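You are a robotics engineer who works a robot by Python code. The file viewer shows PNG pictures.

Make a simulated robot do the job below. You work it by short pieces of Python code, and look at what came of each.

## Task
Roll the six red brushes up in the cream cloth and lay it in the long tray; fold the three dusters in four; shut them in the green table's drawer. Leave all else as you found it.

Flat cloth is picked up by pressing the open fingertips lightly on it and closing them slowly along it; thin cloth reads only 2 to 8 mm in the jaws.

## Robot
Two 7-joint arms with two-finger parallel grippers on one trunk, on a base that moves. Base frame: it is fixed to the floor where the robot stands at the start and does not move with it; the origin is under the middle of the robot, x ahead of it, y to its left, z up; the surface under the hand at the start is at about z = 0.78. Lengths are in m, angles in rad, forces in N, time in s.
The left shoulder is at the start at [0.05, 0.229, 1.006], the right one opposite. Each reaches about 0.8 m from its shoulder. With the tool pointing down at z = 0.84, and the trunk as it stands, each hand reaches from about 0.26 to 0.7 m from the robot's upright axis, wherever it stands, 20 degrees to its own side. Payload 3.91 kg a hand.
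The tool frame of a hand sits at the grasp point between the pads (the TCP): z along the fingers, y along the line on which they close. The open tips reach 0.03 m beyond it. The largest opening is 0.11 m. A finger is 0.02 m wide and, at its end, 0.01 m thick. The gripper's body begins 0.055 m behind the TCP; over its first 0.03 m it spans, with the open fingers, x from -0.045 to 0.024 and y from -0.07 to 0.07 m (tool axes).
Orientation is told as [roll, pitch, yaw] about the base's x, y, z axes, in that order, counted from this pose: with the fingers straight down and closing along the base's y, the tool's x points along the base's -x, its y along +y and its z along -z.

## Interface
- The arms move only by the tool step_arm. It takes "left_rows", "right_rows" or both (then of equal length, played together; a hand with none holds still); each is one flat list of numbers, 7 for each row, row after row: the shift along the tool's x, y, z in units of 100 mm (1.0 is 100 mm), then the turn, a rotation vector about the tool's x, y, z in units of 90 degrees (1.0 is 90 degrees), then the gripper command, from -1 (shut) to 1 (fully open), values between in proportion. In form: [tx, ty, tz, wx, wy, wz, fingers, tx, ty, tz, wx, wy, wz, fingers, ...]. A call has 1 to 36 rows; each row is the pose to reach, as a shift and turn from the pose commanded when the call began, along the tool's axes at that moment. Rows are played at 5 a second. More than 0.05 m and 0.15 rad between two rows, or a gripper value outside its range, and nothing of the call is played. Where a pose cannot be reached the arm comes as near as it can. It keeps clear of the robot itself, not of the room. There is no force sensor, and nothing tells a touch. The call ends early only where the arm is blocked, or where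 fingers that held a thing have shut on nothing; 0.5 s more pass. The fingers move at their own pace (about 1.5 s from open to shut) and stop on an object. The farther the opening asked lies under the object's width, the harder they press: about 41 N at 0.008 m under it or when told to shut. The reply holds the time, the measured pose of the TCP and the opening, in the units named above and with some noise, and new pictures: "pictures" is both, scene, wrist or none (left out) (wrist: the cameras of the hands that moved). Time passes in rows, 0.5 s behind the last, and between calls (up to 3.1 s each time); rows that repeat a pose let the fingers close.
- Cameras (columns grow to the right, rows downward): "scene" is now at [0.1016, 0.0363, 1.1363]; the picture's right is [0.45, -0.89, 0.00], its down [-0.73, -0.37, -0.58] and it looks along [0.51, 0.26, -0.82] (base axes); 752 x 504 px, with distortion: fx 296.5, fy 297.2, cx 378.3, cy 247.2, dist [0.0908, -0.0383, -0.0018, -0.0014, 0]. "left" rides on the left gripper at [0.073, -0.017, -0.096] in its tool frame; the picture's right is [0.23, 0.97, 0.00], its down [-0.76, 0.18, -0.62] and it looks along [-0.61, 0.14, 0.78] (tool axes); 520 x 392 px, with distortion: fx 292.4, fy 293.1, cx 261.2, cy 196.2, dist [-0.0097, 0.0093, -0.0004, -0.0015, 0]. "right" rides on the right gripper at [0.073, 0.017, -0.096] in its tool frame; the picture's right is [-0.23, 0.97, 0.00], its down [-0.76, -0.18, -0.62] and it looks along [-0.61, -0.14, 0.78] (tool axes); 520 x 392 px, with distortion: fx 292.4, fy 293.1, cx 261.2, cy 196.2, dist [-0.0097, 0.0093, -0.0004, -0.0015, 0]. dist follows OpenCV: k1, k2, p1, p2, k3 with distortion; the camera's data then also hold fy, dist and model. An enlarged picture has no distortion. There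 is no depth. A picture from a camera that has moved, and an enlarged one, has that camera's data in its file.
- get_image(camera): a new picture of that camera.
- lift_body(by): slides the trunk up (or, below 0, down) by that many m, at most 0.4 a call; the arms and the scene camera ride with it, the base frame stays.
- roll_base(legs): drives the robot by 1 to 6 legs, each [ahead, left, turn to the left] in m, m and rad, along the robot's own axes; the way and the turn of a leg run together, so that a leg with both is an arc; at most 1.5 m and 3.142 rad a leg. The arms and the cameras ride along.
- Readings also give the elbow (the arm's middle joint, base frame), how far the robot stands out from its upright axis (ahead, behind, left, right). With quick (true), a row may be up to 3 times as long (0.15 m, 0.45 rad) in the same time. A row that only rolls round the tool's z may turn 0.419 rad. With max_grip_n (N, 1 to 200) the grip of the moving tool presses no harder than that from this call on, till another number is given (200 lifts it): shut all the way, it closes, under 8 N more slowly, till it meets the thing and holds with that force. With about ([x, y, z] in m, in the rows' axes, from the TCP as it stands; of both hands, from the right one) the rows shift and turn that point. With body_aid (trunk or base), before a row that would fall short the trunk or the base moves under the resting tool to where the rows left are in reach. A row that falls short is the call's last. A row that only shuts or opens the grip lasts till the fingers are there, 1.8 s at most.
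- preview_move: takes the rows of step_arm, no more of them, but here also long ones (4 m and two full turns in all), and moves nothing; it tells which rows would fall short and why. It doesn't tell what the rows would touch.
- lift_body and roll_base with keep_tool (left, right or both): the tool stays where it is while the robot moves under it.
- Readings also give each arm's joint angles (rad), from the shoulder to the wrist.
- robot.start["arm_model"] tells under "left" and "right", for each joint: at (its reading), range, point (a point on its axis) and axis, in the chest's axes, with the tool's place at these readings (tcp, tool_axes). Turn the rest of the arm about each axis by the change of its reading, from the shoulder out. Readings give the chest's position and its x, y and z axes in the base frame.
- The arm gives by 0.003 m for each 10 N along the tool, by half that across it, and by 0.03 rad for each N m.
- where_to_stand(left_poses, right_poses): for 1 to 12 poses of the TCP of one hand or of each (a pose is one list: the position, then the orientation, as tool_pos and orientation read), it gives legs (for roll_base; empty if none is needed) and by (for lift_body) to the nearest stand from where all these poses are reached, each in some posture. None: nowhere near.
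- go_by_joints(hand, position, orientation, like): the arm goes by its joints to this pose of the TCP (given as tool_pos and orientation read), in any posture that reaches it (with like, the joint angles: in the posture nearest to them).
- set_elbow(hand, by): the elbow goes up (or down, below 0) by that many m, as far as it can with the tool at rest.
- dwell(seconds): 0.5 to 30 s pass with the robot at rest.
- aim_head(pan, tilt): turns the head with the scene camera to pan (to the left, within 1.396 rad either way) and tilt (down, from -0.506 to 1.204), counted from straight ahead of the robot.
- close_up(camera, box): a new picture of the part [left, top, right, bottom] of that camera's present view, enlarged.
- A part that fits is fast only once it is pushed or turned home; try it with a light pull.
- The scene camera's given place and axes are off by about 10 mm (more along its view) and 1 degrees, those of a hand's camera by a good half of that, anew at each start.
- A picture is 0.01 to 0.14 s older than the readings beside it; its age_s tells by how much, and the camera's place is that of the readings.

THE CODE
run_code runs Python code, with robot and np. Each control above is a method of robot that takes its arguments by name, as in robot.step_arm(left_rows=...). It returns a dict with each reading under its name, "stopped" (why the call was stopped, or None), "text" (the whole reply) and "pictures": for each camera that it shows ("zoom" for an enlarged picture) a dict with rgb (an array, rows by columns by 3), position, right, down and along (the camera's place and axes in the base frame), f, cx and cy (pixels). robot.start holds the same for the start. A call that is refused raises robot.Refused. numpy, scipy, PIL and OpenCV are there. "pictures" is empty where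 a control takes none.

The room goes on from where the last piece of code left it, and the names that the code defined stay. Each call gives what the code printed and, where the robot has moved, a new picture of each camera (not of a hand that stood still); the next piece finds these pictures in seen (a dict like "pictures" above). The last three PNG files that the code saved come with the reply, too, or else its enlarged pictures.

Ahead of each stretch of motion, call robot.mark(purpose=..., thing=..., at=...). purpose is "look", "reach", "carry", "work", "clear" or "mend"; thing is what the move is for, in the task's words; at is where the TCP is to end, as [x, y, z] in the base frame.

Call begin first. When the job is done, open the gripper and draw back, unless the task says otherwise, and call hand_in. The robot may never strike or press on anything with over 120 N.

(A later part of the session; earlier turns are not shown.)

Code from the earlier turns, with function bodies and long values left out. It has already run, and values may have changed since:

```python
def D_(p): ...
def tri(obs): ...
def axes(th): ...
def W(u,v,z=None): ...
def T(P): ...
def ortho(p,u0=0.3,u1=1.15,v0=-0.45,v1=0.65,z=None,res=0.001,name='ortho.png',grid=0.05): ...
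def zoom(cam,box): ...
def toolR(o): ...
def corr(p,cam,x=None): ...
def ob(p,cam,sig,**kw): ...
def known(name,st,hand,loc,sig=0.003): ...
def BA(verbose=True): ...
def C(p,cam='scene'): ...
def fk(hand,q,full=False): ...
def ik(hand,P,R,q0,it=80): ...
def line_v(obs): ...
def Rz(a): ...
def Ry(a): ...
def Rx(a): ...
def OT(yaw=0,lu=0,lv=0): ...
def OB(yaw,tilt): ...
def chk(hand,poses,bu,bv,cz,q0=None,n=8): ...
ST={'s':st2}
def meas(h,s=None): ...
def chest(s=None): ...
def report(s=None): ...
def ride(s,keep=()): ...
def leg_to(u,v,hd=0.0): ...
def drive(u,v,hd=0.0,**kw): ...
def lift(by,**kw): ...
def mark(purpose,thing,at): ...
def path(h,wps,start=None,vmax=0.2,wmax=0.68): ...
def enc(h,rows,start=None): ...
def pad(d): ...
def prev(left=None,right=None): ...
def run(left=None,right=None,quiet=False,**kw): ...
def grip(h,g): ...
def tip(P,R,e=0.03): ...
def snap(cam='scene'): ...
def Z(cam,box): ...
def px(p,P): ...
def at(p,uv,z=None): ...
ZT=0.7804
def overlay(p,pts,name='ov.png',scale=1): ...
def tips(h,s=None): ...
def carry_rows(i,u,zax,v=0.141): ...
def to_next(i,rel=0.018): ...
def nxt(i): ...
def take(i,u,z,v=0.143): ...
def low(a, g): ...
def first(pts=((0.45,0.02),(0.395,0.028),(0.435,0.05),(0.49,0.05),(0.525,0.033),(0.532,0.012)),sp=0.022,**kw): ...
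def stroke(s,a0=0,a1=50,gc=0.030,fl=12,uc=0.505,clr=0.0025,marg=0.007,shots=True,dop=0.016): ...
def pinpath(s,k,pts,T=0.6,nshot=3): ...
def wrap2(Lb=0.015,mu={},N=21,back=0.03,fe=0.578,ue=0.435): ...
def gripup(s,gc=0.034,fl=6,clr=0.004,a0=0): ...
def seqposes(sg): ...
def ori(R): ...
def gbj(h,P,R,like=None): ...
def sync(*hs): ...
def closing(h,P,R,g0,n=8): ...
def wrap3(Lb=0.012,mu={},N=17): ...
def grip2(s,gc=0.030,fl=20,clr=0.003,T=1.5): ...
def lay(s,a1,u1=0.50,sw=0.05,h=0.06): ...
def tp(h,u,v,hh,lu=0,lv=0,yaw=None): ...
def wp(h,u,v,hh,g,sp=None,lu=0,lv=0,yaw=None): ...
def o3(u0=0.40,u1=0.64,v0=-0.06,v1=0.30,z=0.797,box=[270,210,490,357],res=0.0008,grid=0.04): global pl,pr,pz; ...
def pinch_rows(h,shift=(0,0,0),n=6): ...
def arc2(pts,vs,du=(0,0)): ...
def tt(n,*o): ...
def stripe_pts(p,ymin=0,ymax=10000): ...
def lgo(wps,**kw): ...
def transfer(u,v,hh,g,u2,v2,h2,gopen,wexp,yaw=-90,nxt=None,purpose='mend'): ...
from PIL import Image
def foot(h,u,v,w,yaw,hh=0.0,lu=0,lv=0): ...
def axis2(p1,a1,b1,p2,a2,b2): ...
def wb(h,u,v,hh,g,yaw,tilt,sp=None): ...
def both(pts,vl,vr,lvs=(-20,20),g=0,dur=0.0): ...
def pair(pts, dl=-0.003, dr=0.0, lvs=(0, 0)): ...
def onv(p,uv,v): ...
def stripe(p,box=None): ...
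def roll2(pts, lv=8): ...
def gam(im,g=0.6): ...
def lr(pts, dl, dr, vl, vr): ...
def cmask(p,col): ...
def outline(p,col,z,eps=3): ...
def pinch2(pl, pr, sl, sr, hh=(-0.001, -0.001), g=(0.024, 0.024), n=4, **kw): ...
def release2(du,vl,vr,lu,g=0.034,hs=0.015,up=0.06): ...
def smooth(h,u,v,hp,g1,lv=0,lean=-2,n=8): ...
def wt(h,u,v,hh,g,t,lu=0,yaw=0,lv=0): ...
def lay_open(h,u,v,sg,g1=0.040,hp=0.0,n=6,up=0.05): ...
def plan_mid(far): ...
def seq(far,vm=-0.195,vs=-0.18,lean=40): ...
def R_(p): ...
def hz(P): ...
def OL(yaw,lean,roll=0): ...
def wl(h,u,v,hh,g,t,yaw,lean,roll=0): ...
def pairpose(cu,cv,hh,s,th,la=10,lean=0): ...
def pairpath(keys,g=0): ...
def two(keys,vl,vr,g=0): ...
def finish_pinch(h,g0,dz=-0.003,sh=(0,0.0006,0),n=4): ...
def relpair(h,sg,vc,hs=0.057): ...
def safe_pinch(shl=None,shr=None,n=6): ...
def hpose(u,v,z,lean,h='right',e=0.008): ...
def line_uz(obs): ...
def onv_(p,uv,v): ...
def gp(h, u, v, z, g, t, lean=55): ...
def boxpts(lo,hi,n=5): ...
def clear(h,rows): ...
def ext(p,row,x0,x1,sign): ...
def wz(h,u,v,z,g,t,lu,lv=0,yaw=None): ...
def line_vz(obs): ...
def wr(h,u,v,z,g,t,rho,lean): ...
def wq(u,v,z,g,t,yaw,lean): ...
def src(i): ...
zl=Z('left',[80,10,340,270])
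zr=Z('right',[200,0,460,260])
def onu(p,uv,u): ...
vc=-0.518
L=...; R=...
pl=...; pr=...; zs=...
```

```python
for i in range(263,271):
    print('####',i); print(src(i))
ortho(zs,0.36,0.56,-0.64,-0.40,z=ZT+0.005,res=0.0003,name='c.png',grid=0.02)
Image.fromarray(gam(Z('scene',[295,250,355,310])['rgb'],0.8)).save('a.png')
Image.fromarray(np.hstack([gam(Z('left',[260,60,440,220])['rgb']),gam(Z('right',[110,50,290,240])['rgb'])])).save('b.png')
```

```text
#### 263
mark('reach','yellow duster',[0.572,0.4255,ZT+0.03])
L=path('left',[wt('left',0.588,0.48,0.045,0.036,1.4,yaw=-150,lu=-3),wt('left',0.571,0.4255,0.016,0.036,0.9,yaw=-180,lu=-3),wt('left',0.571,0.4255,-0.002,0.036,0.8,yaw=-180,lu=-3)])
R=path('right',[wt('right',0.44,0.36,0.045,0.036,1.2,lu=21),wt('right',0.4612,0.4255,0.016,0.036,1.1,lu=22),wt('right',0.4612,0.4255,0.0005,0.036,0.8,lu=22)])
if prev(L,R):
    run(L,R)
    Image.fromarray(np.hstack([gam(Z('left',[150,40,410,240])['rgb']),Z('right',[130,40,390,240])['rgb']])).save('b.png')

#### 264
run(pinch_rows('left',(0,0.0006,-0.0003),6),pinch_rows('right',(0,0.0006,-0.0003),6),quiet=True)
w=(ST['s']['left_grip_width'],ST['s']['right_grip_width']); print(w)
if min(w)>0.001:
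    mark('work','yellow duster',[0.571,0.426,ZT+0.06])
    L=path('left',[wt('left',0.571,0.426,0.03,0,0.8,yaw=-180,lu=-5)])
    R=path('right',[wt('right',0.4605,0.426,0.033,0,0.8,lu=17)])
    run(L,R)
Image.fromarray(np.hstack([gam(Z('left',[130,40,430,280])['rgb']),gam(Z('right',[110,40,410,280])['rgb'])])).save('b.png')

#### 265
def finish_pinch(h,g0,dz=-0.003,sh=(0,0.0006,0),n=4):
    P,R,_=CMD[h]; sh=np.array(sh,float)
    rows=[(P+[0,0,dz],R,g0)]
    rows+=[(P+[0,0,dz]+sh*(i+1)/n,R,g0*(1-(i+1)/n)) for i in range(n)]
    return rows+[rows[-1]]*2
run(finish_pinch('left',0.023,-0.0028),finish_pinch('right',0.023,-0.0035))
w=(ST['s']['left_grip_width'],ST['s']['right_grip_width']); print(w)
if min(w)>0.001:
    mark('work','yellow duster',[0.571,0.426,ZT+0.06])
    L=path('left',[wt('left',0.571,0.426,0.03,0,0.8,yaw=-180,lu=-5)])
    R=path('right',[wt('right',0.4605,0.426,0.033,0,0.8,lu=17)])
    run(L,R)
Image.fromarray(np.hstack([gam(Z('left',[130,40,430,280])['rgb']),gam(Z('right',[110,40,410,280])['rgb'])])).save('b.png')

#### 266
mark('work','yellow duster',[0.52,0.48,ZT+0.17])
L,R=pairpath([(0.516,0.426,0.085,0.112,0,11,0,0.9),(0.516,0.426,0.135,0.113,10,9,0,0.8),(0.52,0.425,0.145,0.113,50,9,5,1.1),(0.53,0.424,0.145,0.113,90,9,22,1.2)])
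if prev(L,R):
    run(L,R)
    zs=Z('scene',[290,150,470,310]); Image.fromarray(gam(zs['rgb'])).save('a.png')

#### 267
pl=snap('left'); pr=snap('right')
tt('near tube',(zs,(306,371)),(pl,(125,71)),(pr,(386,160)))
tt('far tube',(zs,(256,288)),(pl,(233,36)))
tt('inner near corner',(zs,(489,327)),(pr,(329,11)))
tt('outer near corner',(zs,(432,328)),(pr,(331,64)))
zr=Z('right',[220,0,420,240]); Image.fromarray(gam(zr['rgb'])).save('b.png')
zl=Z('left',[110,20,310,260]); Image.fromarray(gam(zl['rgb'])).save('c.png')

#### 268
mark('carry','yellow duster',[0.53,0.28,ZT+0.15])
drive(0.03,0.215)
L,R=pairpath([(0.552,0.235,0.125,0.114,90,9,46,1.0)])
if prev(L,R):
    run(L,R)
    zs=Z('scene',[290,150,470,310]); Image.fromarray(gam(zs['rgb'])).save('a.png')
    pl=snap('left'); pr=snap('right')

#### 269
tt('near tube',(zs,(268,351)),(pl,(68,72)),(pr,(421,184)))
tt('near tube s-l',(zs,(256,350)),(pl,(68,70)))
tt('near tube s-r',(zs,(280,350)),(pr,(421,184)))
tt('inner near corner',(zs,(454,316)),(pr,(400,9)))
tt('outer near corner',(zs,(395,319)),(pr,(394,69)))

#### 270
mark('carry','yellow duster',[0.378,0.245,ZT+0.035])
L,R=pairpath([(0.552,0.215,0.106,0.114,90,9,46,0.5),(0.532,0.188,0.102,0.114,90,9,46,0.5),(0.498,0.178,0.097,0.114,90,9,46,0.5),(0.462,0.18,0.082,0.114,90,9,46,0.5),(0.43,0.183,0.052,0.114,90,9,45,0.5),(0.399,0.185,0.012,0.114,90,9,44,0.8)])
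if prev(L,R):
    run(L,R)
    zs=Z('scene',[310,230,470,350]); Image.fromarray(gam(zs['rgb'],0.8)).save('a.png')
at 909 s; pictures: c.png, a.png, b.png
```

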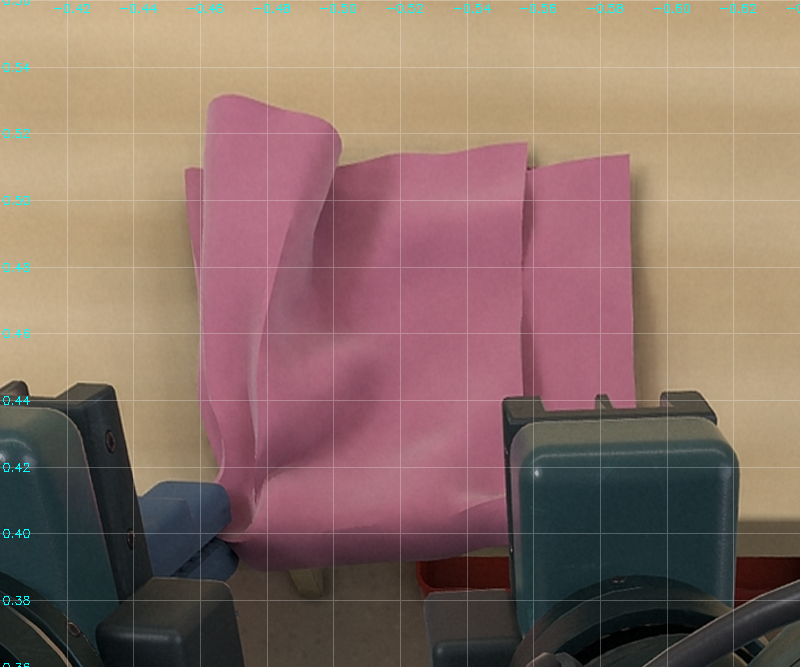

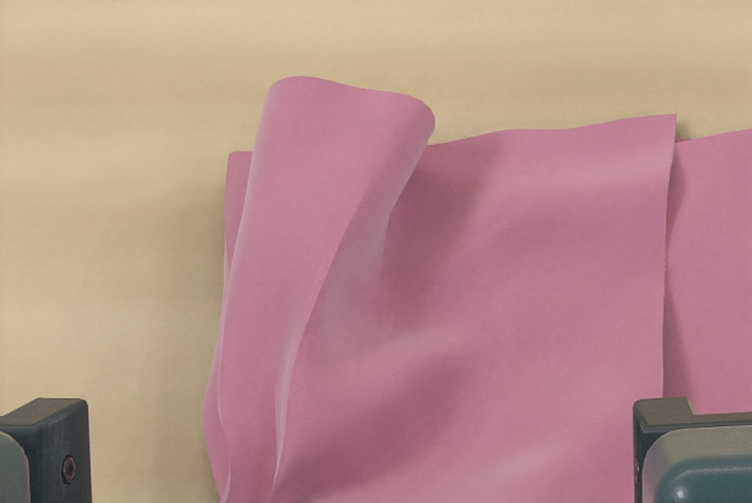

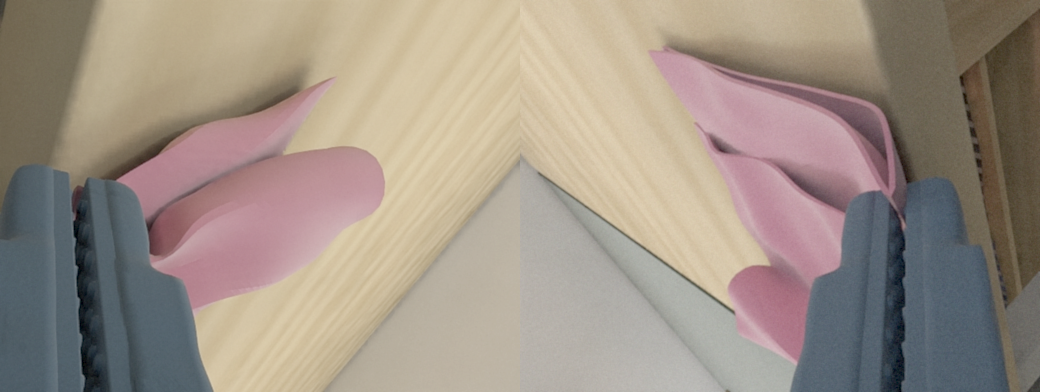

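```python
L=relpair('left',1,vc,0.056); R=relpair('right',-1,vc,0.056)
R2=path('right',[wt('right',0.455,-0.64,0.08,0.032,1.3,lu=16,yaw=45),wt('right',0.48,-0.61,0.07,0.030,1.3,lu=3,yaw=0)],start=R[-1])
if prev(L,R+R2):
    mark('clear','pink duster',L[-1][0])
    run(L,R,quiet=True)
    zs0=Z('scene',[285,245,405,335]); Image.fromarray(gam(zs0['rgb'],0.8)).save('a.png')
    ortho(zs0,0.36,0.56,-0.64,-0.40,z=ZT+0.005,res=0.0003,name='c.png',grid=0.02)
    report()
```

```text
24 rows: left hand would fall short: row 7, 8, 9, 10 (row 7: joint 4 at its end (1 is at the shoulder); short by 0.015 m and 0.017 rad; another posture of the arm reaches the last pose; with body_aid the robot looks for a place from which the rows are in reach)
at 909 s; pictures: scene
```

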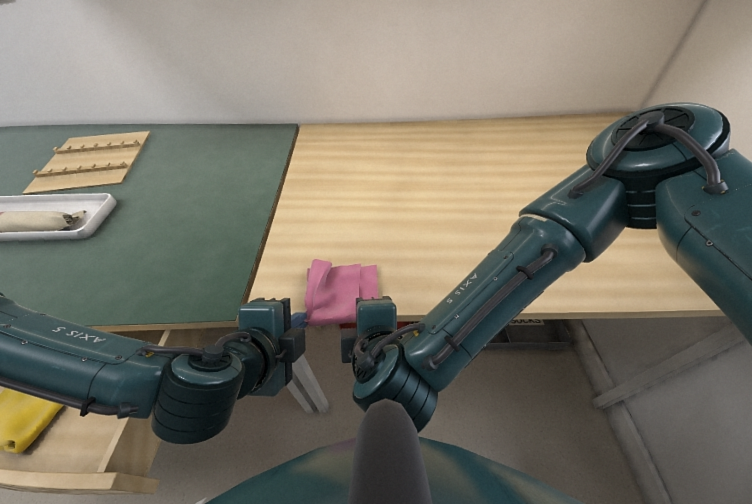

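```python
L=path('left',[wp('left',0.398,vc+0.056,0.010,0.026,('t',0.7),lu=43,lv=-9),wp('left',0.394,vc+0.088,0.016,0.030,('t',0.7),lu=37,lv=-7),wp('left',0.425,vc+0.125,0.06,0.034,('t',0.7),lu=24,lv=-3)])
if prev(L,R+R2):
    mark('clear','pink duster',L[-1][0])
    run(L,R,quiet=True)
    zs0=Z('scene',[285,245,405,335]); Image.fromarray(gam(zs0['rgb'],0.8)).save('a.png')
    ortho(zs0,0.36,0.56,-0.64,-0.40,z=ZT+0.005,res=0.0003,name='c.png',grid=0.02)
    report()
```

```text
24 rows: every row is in reach
left tcp [ 0.4113 -0.3928  0.871 ] tip [ 0.4235 -0.3941  0.8436] err mm [-1.5 -1.2  0.7] deg [ 0.  -0.   0.1] w 0.035 q [ 1.7   1.06 -1.96  2.4   0.98 -1.22 -0.09]
right tcp [ 0.4036 -0.646   0.8667] tip [ 0.4196 -0.6432  0.8415] err mm [-0.5  0.7  2. ] deg [ 0.4 -0.2 -0.2] w 0.033 q [ 1.72  0.42 -2.01  2.3   0.83 -1.33  0.51]
chest [ 0.0292 -0.5934  1.1029] t 911.8
at 912 s; pictures: scene, right, left, a.png, c.png
```

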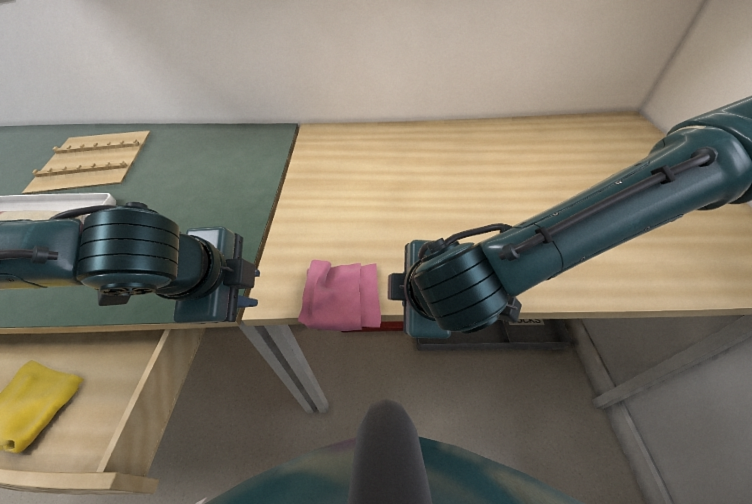

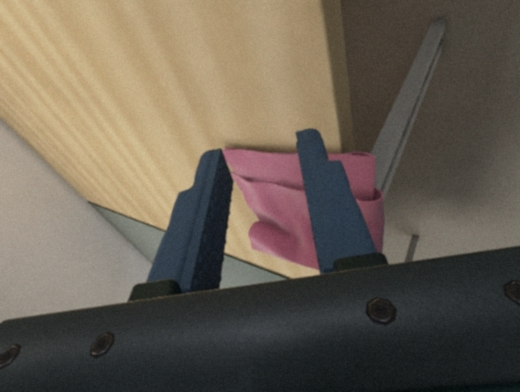

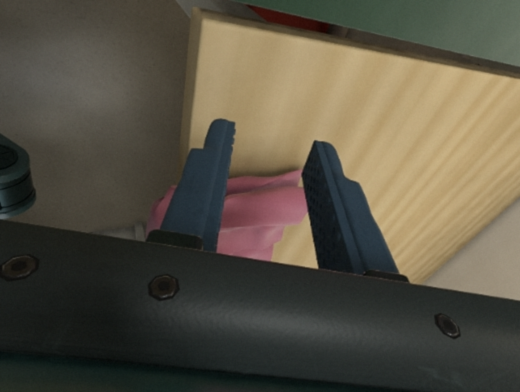

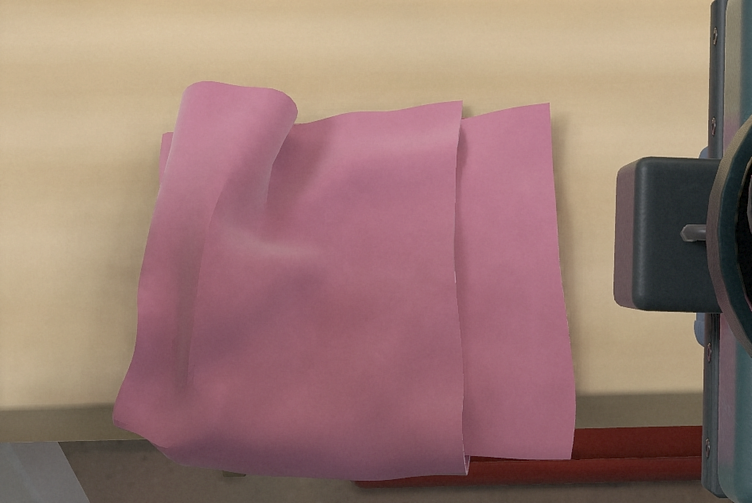

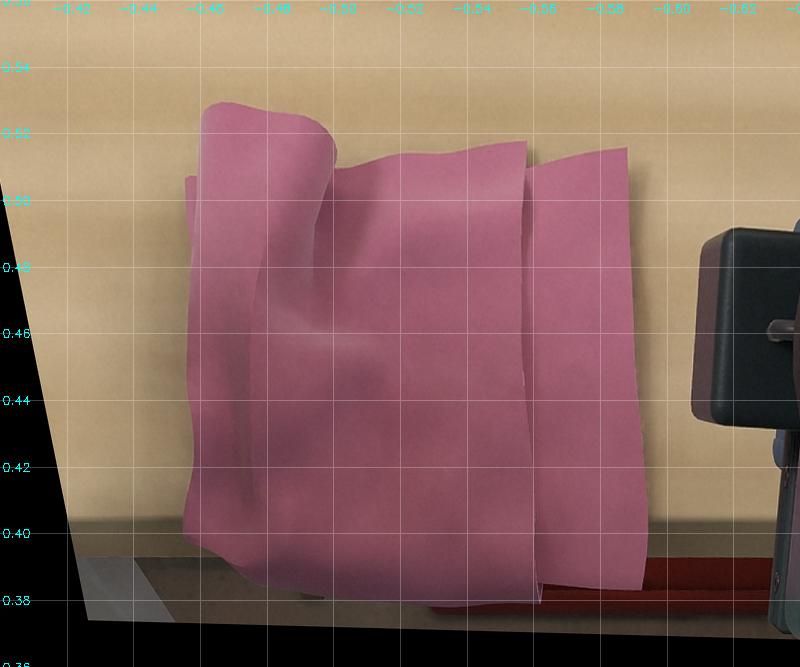

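```python
R=path('right',[wt('right',0.46,-0.615,0.07,0.030,1.2,lu=16,yaw=45),wt('right',0.498,-0.552,0.04,0.028,1.2,lu=2,yaw=4),wt('right',0.503,-0.5385,0.014,0.028,0.5,lu=0,yaw=2),wt('right',0.503,-0.5385,-0.0005,0.028,0.6,lu=0,yaw=2)])
L=path('left',[wp('left',0.43,-0.34,0.07,0.036,('t',1.2),lu=22,lv=0)])
if prev(L,R):
    mark('mend','pink duster',R[-1][0])
    run(L,R)
    Image.fromarray(gam(Z('right',[130,40,430,270])['rgb'],0.7)).save('b.png')
    zs=Z('scene',[285,225,425,335]); Image.fromarray(gam(zs['rgb'],0.8)).save('a.png')
```

```text
18 rows: every row is in reach
left tcp [ 0.4168 -0.3411  0.8809] tip [ 0.428  -0.3411  0.8531] err mm [-1.9 -1.1  0.2] deg [-0.1  0.1  0.1] w 0.035 q [ 1.78  1.21 -1.99  2.36  1.09 -1.22 -0.32]
right tcp [ 0.5028 -0.5377  0.8121] tip [ 0.503  -0.5375  0.7821] err mm [-0.2  0.8  3.2] deg [ 0.3 -0.4 -0.2] w 0.0272 q [ 1.42  0.02 -1.7   1.24  1.46 -1.4   1.2 ]
chest [ 0.0295 -0.5932  1.1038] t 915.6
at 916 s; pictures: scene, right, left, b.png, a.png
```

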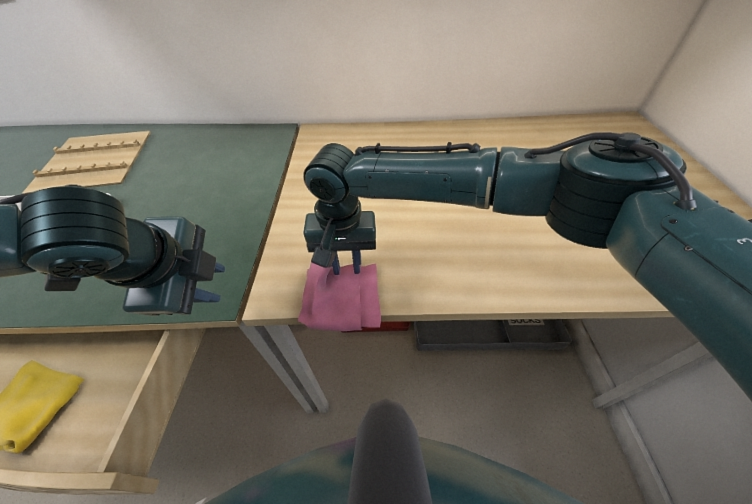

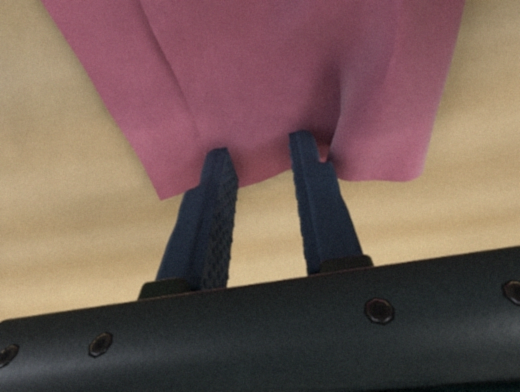

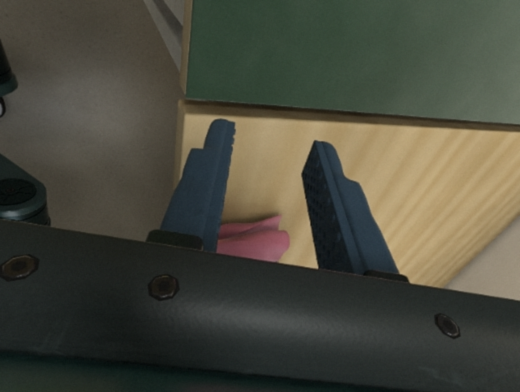

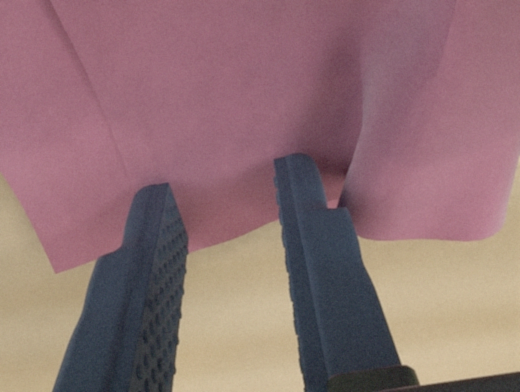

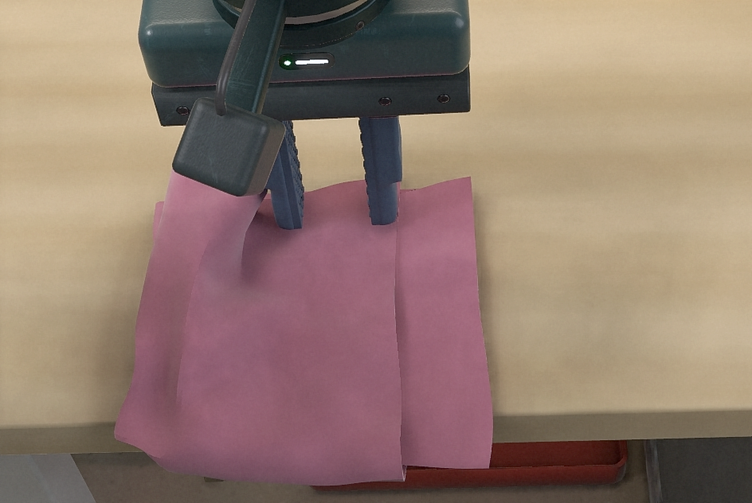

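```python
w=safe_pinch(None,(0.0005,-0.0135,-0.0005))
report()
Image.fromarray(gam(Z('right',[130,40,430,270])['rgb'],0.7)).save('b.png')
zs=Z('scene',[285,225,425,335]); Image.fromarray(gam(zs['rgb'],0.8)).save('a.png')
```

```text
w (0.035, 0.0024)
left tcp [ 0.4167 -0.341   0.8809] tip [ 0.4279 -0.341   0.8531] err mm [-2.  -1.   0.2] deg [-0.1  0.1  0.1] w 0.035 q [ 1.78  1.21 -1.99  2.36  1.09 -1.22 -0.32]
right tcp [ 0.5026 -0.5506  0.8119] tip [ 0.5028 -0.5503  0.7819] err mm [-0.9  1.4  3.5] deg [ 0.4 -0.4 -0.2] w 0.0024 q [ 1.42  0.06 -1.69  1.28  1.46 -1.4   1.2 ]
chest [ 0.0294 -0.5931  1.1037] t 917.3
at 917 s; pictures: scene, right, b.png, a.png
```

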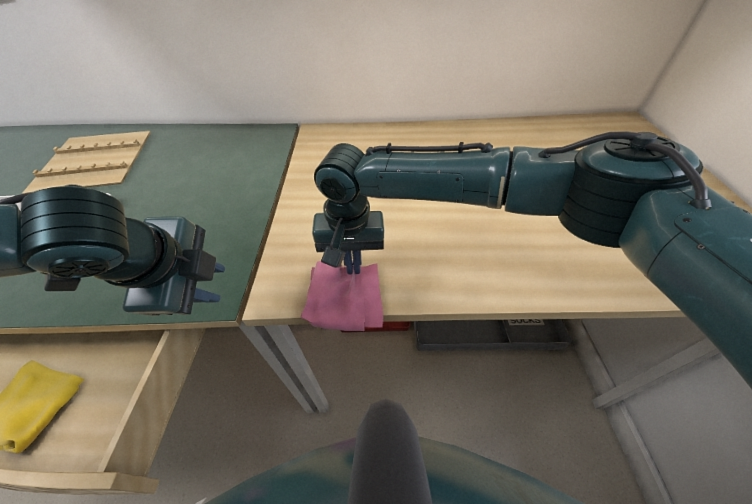

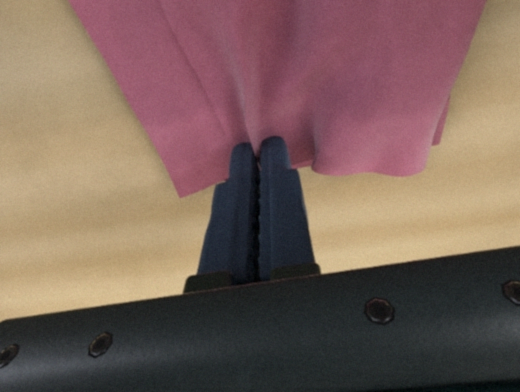

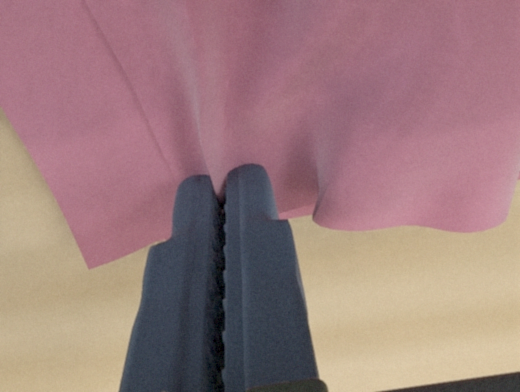

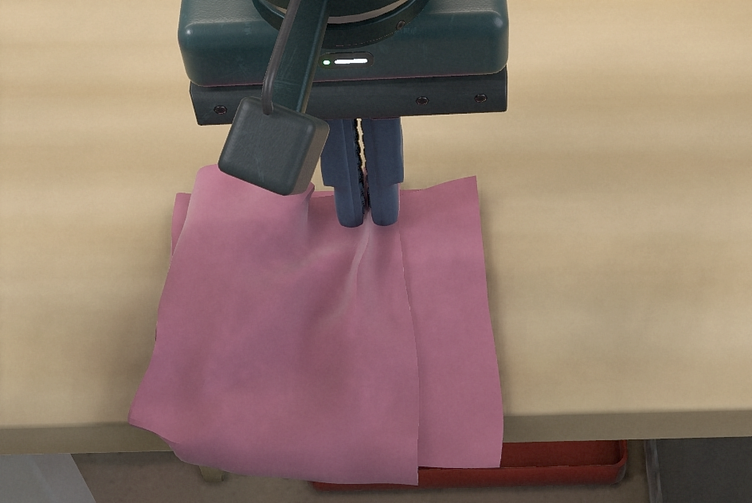

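```python
zl=Z('left',[190,170,330,275]); Image.fromarray(gam(zl['rgb'],0.7)).save('c.png')
rows=path('right',[wt('right',0.503,-0.554,0.003,0,0.4,yaw=2)])
for i in range(1,7):
    g=0.032*i/6; rows.append(wp('right',0.503,-0.554-g/2,0.0008,g,yaw=2))
rows+=[rows[-1]]
rows+=path('right',[wt('right',0.503,-0.571,0.022,0.032,0.5,yaw=2),wt('right',0.49,-0.60,0.07,0.036,0.7,lu=6,yaw=2)],start=rows[-1])
if prev(None,rows):
    mark('mend','pink duster',rows[-1][0])
    run(None,rows)
    Image.fromarray(gam(Z('right',[230,50,480,240])['rgb'],0.7)).save('b.png')
    zs=Z('scene',[285,245,405,335]); Image.fromarray(gam(zs['rgb'],0.8)).save('a.png')
```

```text
15 rows: every row is in reach
left tcp [ 0.4169 -0.3409  0.8808] tip [ 0.428  -0.3409  0.853 ] err mm [-1.9 -0.9  0.1] deg [-0.1  0.1  0.1] w 0.035 q [ 1.78  1.22 -1.99  2.36  1.09 -1.22 -0.32]
right tcp [ 0.4858 -0.6003  0.881 ] tip [ 0.489  -0.6     0.8512] err mm [-1.  -0.3  1.8] deg [ 0.5  0.1 -0.2] w 0.035 q [ 1.56  0.27 -1.66  1.63  1.45 -1.45  1.33]
chest [ 0.0296 -0.5932  1.1034] t 920.8
at 921 s; pictures: scene, right, c.png, b.png, a.png
```

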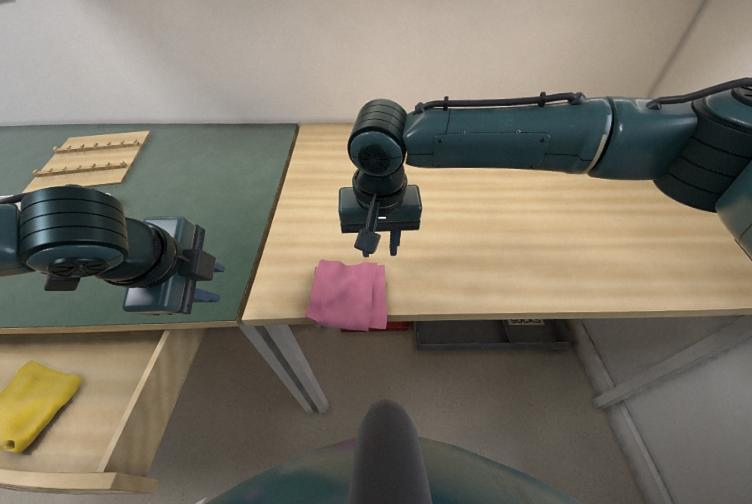

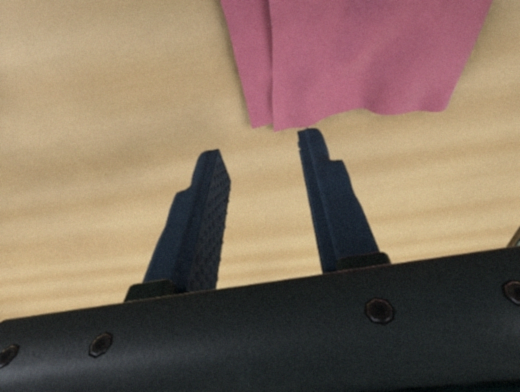

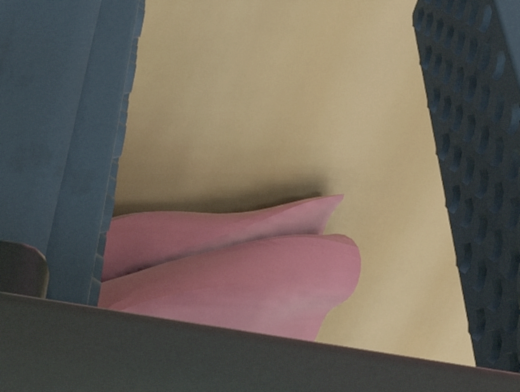

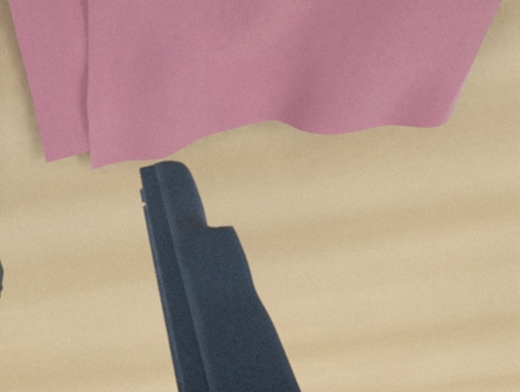

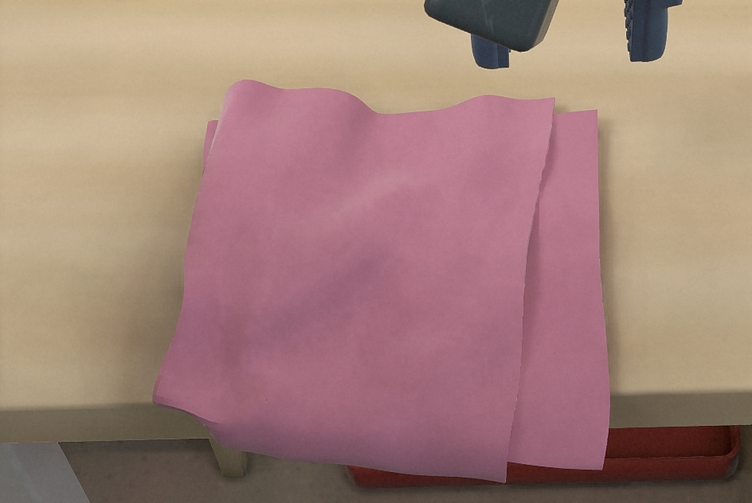

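```python
ortho(zs,0.36,0.56,-0.65,-0.41,z=ZT+0.004,res=0.0003,name='c.png',grid=0.02)
zl=Z('left',[190,170,330,275]); Image.fromarray(gam(zl['rgb'],0.7)).save('b.png')
print(outline(zs,'pink',ZT+0.004,3))
st2=ST['s']
vp=-0.528
poses=[gp('left',0.365,vp,0.772,0.044,1)[:2],gp('left',0.402,vp,0.7745,0.04,1)[:2],wz('left',0.405,vp,0.875,0,1,45)[:2],wz('left',0.38,vp+0.04,0.915,0,1,36)[:2],
 wr('left',0.318,-0.30,0.92,0,1,-36,33)[:2],wr('left',0.302,-0.17,0.89,0,1,-70,33)[:2],wr('left',0.30,-0.19,0.795,0,1,-76,33)[:2],wr('left',0.30,-0.08,0.684,0,1,-79,30)[:2],
 (np.array([0.157,0.115,0.703]),OT(-90,55,0)),(np.array([0.378,0.115,0.703]),OT(-90,55,0))]
for bu,bv in [(-0.20,-0.30),(-0.20,-0.40),(-0.15,-0.35),(-0.15,-0.45)]:
    print(bu,bv)
    for e,q in chk('left',poses,bu,bv,1.103): print('   ',e,q)
```

```text
[((229, 87), [0.5273, -0.4758]), ((220, 118), [0.5137, -0.4742]), ((207, 125), [0.5108, -0.47]), ((203, 174), [0.4901, -0.4711]), ((184, 255), [0.4581, -0.4688]), ((183, 299), [0.4416, -0.4706]), ((155, 381), [0.4128, -0.4658]), ((154, 403), [0.4054, -0.4665]), ((195, 417), [0.4004, -0.4796]), ((223, 446), [0.3907, -0.4891]), ((289, 460), [0.3856, -0.5092]), ((347, 464), [0.3839, -0.5265]), ((356, 472), [0.3813, -0.5293]), ((371, 472), [0.3812, -0.5337]), ((369, 469), [0.3821, -0.5331]), ((505, 482), [0.377, -0.5731]), ((506, 467), [0.3817, -0.5734]), ((512, 462), [0.3832, -0.5752]), ((513, 466), [0.3819, -0.5755]), ((599, 470), [0.38, -0.6007]), ((604, 461), [0.3828, -0.6023]), ((605, 467), [0.3809, -0.6025]), ((637, 464), [0.3816, -0.6119]), ((635, 460), [0.3828, -0.6114]), ((604, 460), [0.3831, -0.6023]), ((610, 391), [0.4055, -0.6049]), ((599, 266), [0.4499, -0.6031]), ((596, 110), [0.5129, -0.6042]), ((554, 114), [0.5117, -0.5896]), ((554, 98), [0.5187, -0.5898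]), ((523, 100), [0.5181, -0.579]), ((482, 95), [0.5208, -0.5647]), ((438, 110), [0.5147, -0.5495]), ((381, 114), [0.5136, -0.5298]), ((351, 94), [0.5228, -0.5189]), ((335, 89), [0.5252, -0.5131]), ((281, 89), [0.5258, -0.4942]), ((254, 80), [0.5302, -0.4842]), ((241, 80), [0.5303, -0.4796])]
-0.2 -0.3
    0.063 [ 1.19 -0.38 -1.77  0.87  0.34 -1.25  0.07]
    0.0785 [ 1.2  -0.38 -1.75  0.75  0.35 -1.16  0.02]
    0.0451 [ 1.41 -0.38 -1.59  0.83  0.65 -1.26 -0.15]
    0.0059 [ 1.55 -0.38 -1.57  0.85  0.95 -1.36 -0.27]
    0.0 [ 1.54  0.49 -1.52  1.83  1.16 -1.18 -0.79]
    0.0 [ 1.42  0.91 -1.46  1.79  1.69 -1.04 -1.97]
    0.0 [ 1.26  0.81 -1.53  1.68  1.64 -0.91 -2.15]
    0.0 [ 1.06  0.88 -1.52  1.39  1.81 -0.86 -2.67]
    0.0 [-0.73  1.01 -0.    1.94 -0.32 -0.33 -0.26]
    0.0 [ 0.5   0.94 -0.91  1.31  0.31 -0.32 -0.67]
-0.2 -0.4
    0.0001 [ 1.37 -0.22 -1.96  1.17  0.49 -1.24  0.26]
    0.0001 [ 1.36 -0.25 -1.96  1.    0.51 -1.13  0.18]
    0.0 [ 1.53 -0.19 -1.77  1.11  0.82 -1.25 -0.06]
    0.0002 [ 1.62 -0.04 -1.66  1.29  1.02 -1.37 -0.16]
    0.0 [ 1.64  0.79 -1.64  1.95  1.29 -1.05 -0.95]
    0.0 [ 1.51  1.11 -1.58  1.73  1.9  -1.06 -2.29]
    0.0002 [ 1.34  1.01 -1.63  1.63  1.89 -0.91 -2.47]
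    0.0001 [ 1.    0.98 -1.42  1.21  1.96 -0.99 -2.98]
    0.0002 [-0.82  1.09  0.17  1.69  2.5   0.03 -2.97]
    0.0001 [ 0.8   1.04 -1.37  1.02  2.84 -0.03 -2.94]
-0.15 -0.35
    0.0 [ 1.35 -0.37 -1.98  1.13  0.52 -1.34  0.31]
    0.0 [ 1.31 -0.38 -1.94  0.98  0.49 -1.25  0.21]
    0.0 [ 1.49 -0.32 -1.72  1.1   0.76 -1.37  0.  ]
    0.0002 [ 1.57 -0.16 -1.59  1.31  0.94 -1.5  -0.07]
    0.0 [ 1.57  0.7  -1.55  2.1   1.15 -1.18 -0.72]
    0.0 [ 1.47  1.14 -1.54  1.98  1.75 -1.01 -2.03]
    0.0 [ 1.3   1.04 -1.63  1.88  1.68 -0.84 -2.19]
    0.0 [ 1.08  1.08 -1.64  1.54  1.89 -0.79 -2.76]
    0.0 [ 0.26  1.58 -1.49  1.9   1.98  0.69 -2.08]
    0.0 [ 0.75  1.18 -1.45  1.39  2.69  0.23 -2.75]
-0.15 -0.45
    0.0 [ 1.39 -0.04 -1.98  1.54  0.41 -1.41  0.38]
    0.0 [ 1.39 -0.05 -1.97  1.42  0.43 -1.31  0.32]
    0.0 [ 1.56  0.01 -1.78  1.52  0.77 -1.38  0.1 ]
    0.0002 [ 1.64  0.16 -1.67  1.66  1.   -1.45 -0.01]
    0.0 [ 1.68  1.03 -1.69  2.17  1.29 -1.03 -0.97]
    0.0 [ 1.59  1.33 -1.67  1.86  1.96 -1.06 -2.39]
    0.0 [ 1.41  1.22 -1.76  1.77  1.95 -0.87 -2.58]
    0.0045 [ 0.39  0.98 -0.53  1.34  1.57 -1.28 -2.98]
    0.0 [-0.9   0.88  0.43  1.59  2.24 -0.26 -2.89]
    0.0001 [ 0.33  1.06 -0.68  1.04  2.12 -0.22 -2.53]
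at 921 s; pictures: c.png, b.png
```

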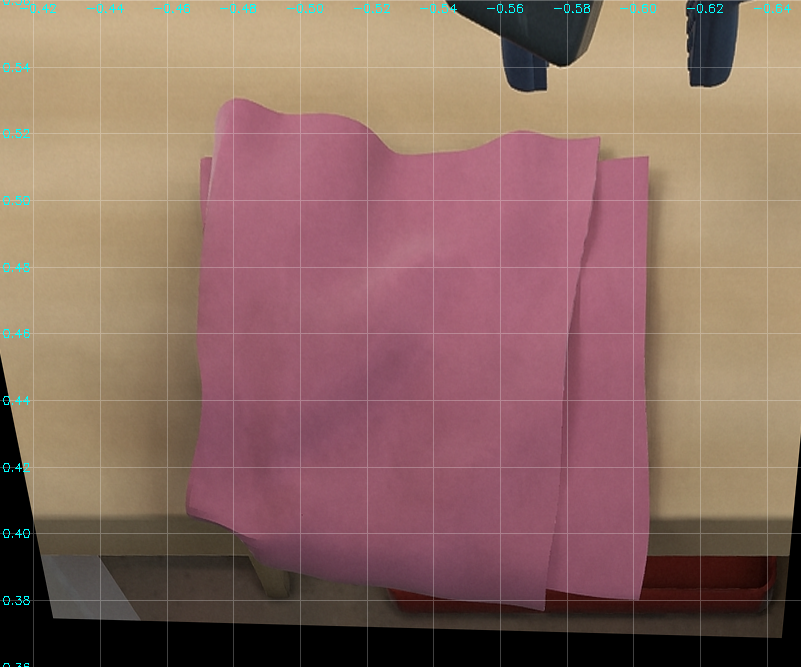

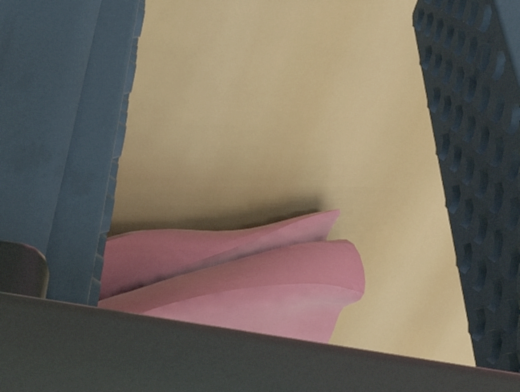

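```python
vp=-0.5345
mark('reach','pink duster',[0.23,-0.20,0.88])
drive(-0.16,-0.45)
L=path('left',[gp('left',0.30,-0.42,0.83,0.042,1.3,lean=42),gp('left',0.352,vp,0.778,0.044,0.9,lean=54),gp('left',0.375,vp,0.769,0.044,0.4)])
R=path('right',[wt('right',0.24,-0.80,0.11,0.036,1.8,lu=15,yaw=0)])
if prev(L,R):
    mark('reach','pink duster',gp('left',0.402,vp,0.7745,0.04,1)[0])
    run(L,R)
    pl=snap('left'); zl=Z('left',[150,0,450,260]); Image.fromarray(gam(zl['rgb'])).save('b.png')
    pr=snap('right')
```

```text
left tcp [ 0.2253 -0.1947  0.8808] tip [ 0.2365 -0.1947  0.853 ] err mm [-1.5 -0.6  0.2] deg [-0.1  0.1  0.1] w 0.035 q [ 1.78  1.22 -1.99  2.36  1.09 -1.22 -0.32]
right tcp [ 0.2958 -0.453   0.881 ] tip [ 0.299  -0.4527  0.8512] err mm [-0.5  0.7  1.8] deg [ 0.5 -0.1 -0.1] w 0.035 q [ 1.56  0.27 -1.66  1.63  1.45 -1.45  1.33]
chest [-0.161  -0.4494  1.1032] t 922.9
13 rows: every row is in reach
left tcp [ 0.3634 -0.5357  0.8077] tip [ 0.3879 -0.5356  0.7904] err mm [ 0.4 -1.2  1. ] deg [-0.2  0.3  0.1] w 0.0449 q [ 1.4  -0.08 -2.    1.44  0.45 -1.34  0.36]
right tcp [ 0.2315 -0.7999  0.9174] tip [ 0.2393 -0.7997  0.8884] err mm [-0.7  0.1 -1. ] deg [ 0.4 -0.  -0.2] w 0.035 q [ 1.6   1.45 -1.61  2.18  1.4  -1.36  0.74]
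chest [-0.1613 -0.4494  1.1028] t 926.7
at 927 s; pictures: scene, right, left, b.png
```

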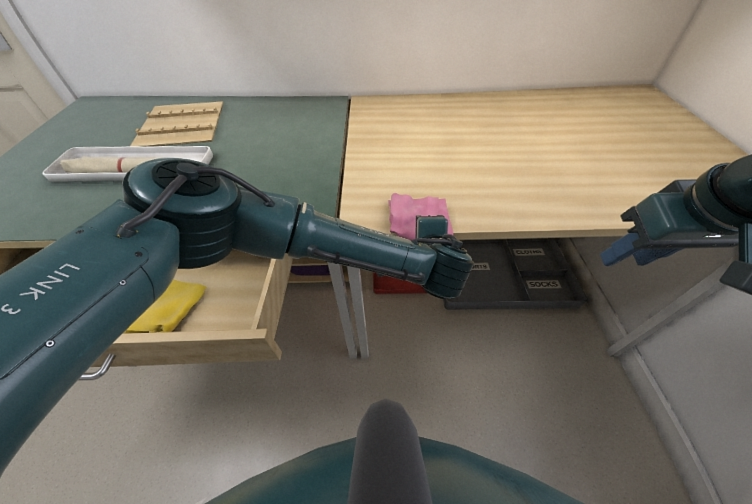

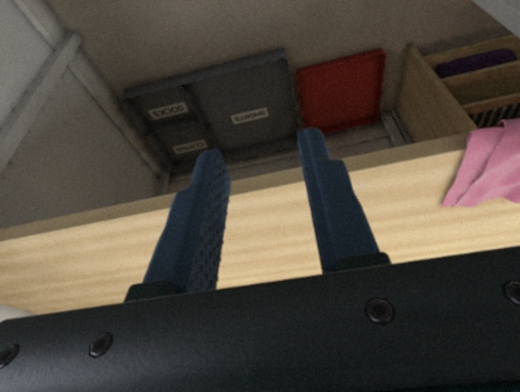

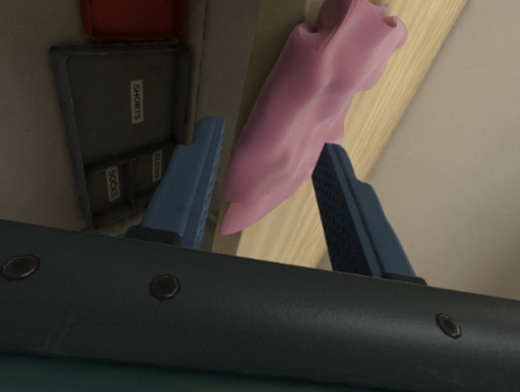

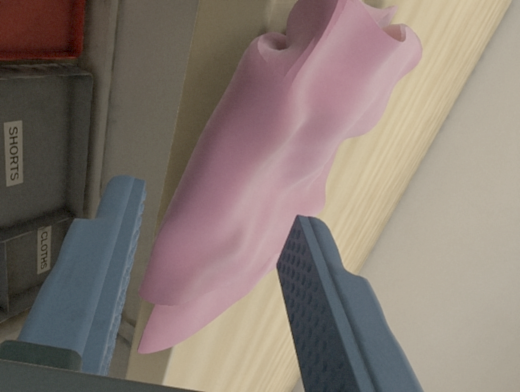

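```python
zr=Z('right',[400,100,520,220]); Image.fromarray(gam(zr['rgb'])).save('a.png')
ze=Z('scene',[450,215,530,260]); Image.fromarray(gam(ze['rgb'])).save('c.png')
print('top edge by left cam', [at(pl,uv,ZT).round(4) for uv in [(312,0),(241,232),(238,250)]])
print('spine low edge', [onu(pl,uv,u).round(4) for uv in [(246,126)] for u in (0.38,0.385,0.39)])
P,R=meas('left'); w=ST['s']['left_grip_width']
for sg in (-1,1):
    q=[P+R@np.array([x,sg*w/2,0.03]) for x in (0.01,-0.01)]; print(np.round(q,4),px(pl,np.array(q)).round(0))
print('inner corner'); tt('spine right end',(pl,(222,234)),(pr,(472,131)))
```

```text
top edge by left cam [array([ 0.411 , -0.4808,  0.7804]), array([ 0.4062, -0.6209,  0.7804]), array([ 0.4095, -0.6432,  0.7804])]
spine low edge [array([ 0.38  , -0.5315,  0.7816]), array([ 0.385 , -0.5343,  0.7785]), array([ 0.39  , -0.537 ,  0.7753])]
[[ 0.3749 -0.5257  0.772 ]
 [ 0.375  -0.5457  0.7721]] [[225. 107.]
 [218. 147.]]
[[ 0.4008 -0.5256  0.8087]
 [ 0.4009 -0.5456  0.8087]] [[321. 130.]
 [307. 165.]]
inner corner
spine right end [ 0.3798 -0.6056] h -0.0027 res 3.7
at 927 s; pictures: a.png, c.png
```

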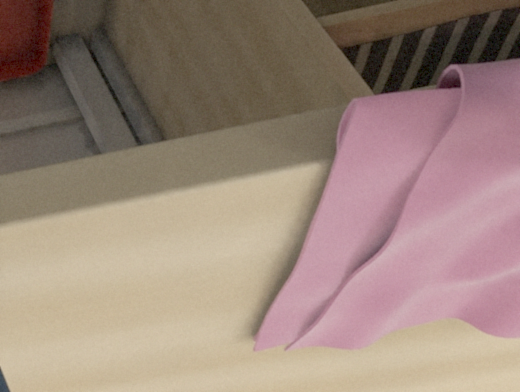

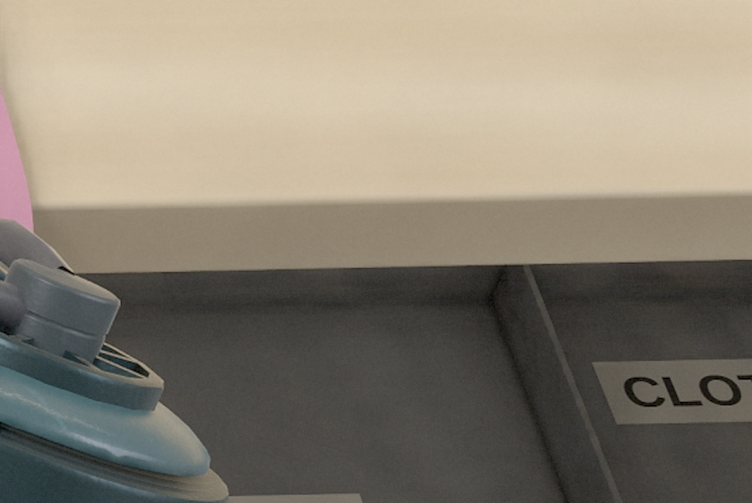

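```python
vp=-0.5335
L=path('left',[gp('left',0.398,vp,0.769,0.044,0.6),gp('left',0.402,vp,0.7745,0.040,0.4),gp('left',0.4025,vp,0.778,0.018,0.6),gp('left',0.404,vp,0.7815,0.0,0.7)])
L+=[L[-1]]*2
run(L,None)
zl=Z('left',[150,0,400,240]); Image.fromarray(gam(zl['rgb'])).save('b.png')
zr=Z('right',[400,100,520,220]); Image.fromarray(gam(zr['rgb'])).save('a.png')
```

```text
left tcp [ 0.379  -0.5339  0.8033] tip [ 0.4036 -0.5339  0.7861] err mm [-0.4 -0.4  2.1] deg [-0.2 -0.   0.1] w 0.0031 q [ 1.4  -0.08 -2.    1.37  0.45 -1.28  0.35]
right tcp [ 0.2312 -0.7997  0.9173] tip [ 0.239  -0.7996  0.8883] err mm [-1.   0.3 -1.1] deg [ 0.4 -0.  -0.2] w 0.035 q [ 1.59  1.45 -1.61  2.18  1.4  -1.36  0.74]
chest [-0.1614 -0.4493  1.1043] t 930.0
at 930 s; pictures: scene, left, b.png, a.png
```

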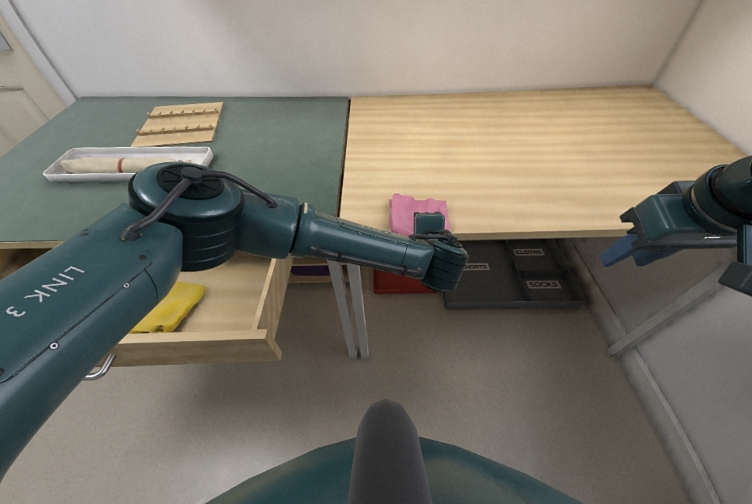

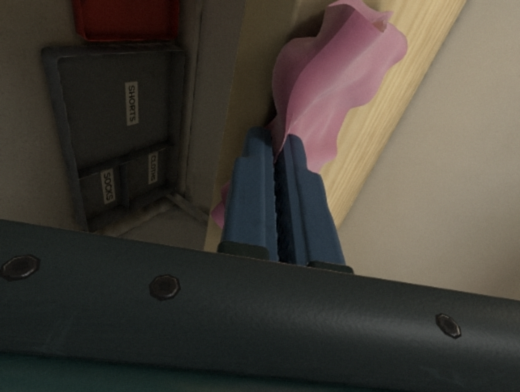

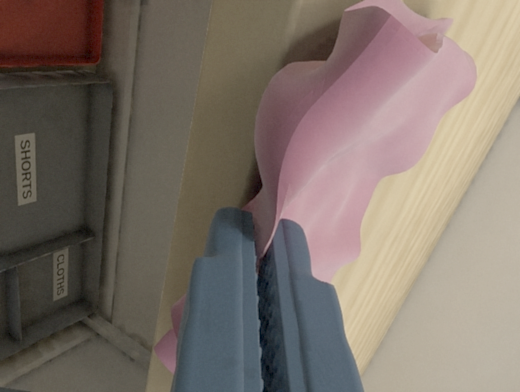

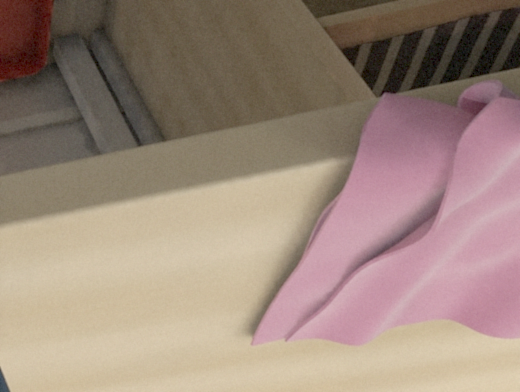

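```python
L=path('left',[wz('left',0.408,vp,0.81,0,0.6,53),wz('left',0.409,vp,0.835,0,0.5,50)])
if prev(L,None):
    mark('carry','pink duster',L[-1][0])
    run(L,None)
    zl=Z('left',[120,0,420,260]); Image.fromarray(gam(zl['rgb'])).save('b.png')
    zr=Z('right',[400,90,520,220]); Image.fromarray(gam(zr['rgb'])).save('a.png')
    zs=Z('scene',[375,175,480,250]); Image.fromarray(gam(zs['rgb'],0.8)).save('c.png')
```

```text
6 rows: every row is in reach
left tcp [ 0.3856 -0.5345  0.8581] tip [ 0.4085 -0.5346  0.8387] err mm [-0.4 -1.   1.3] deg [-0.1  0.2 -0.1] w 0.0031 q [ 1.5  -0.04 -1.88  1.43  0.63 -1.3   0.2 ]
right tcp [ 0.2314 -0.7998  0.9174] tip [ 0.2392 -0.7996  0.8884] err mm [-0.8  0.2 -1. ] deg [ 0.4 -0.  -0.2] w 0.035 q [ 1.6   1.45 -1.61  2.18  1.4  -1.36  0.74]
chest [-0.1612 -0.4493  1.1042] t 931.7
at 932 s; pictures: scene, left, b.png, a.png, c.png
```

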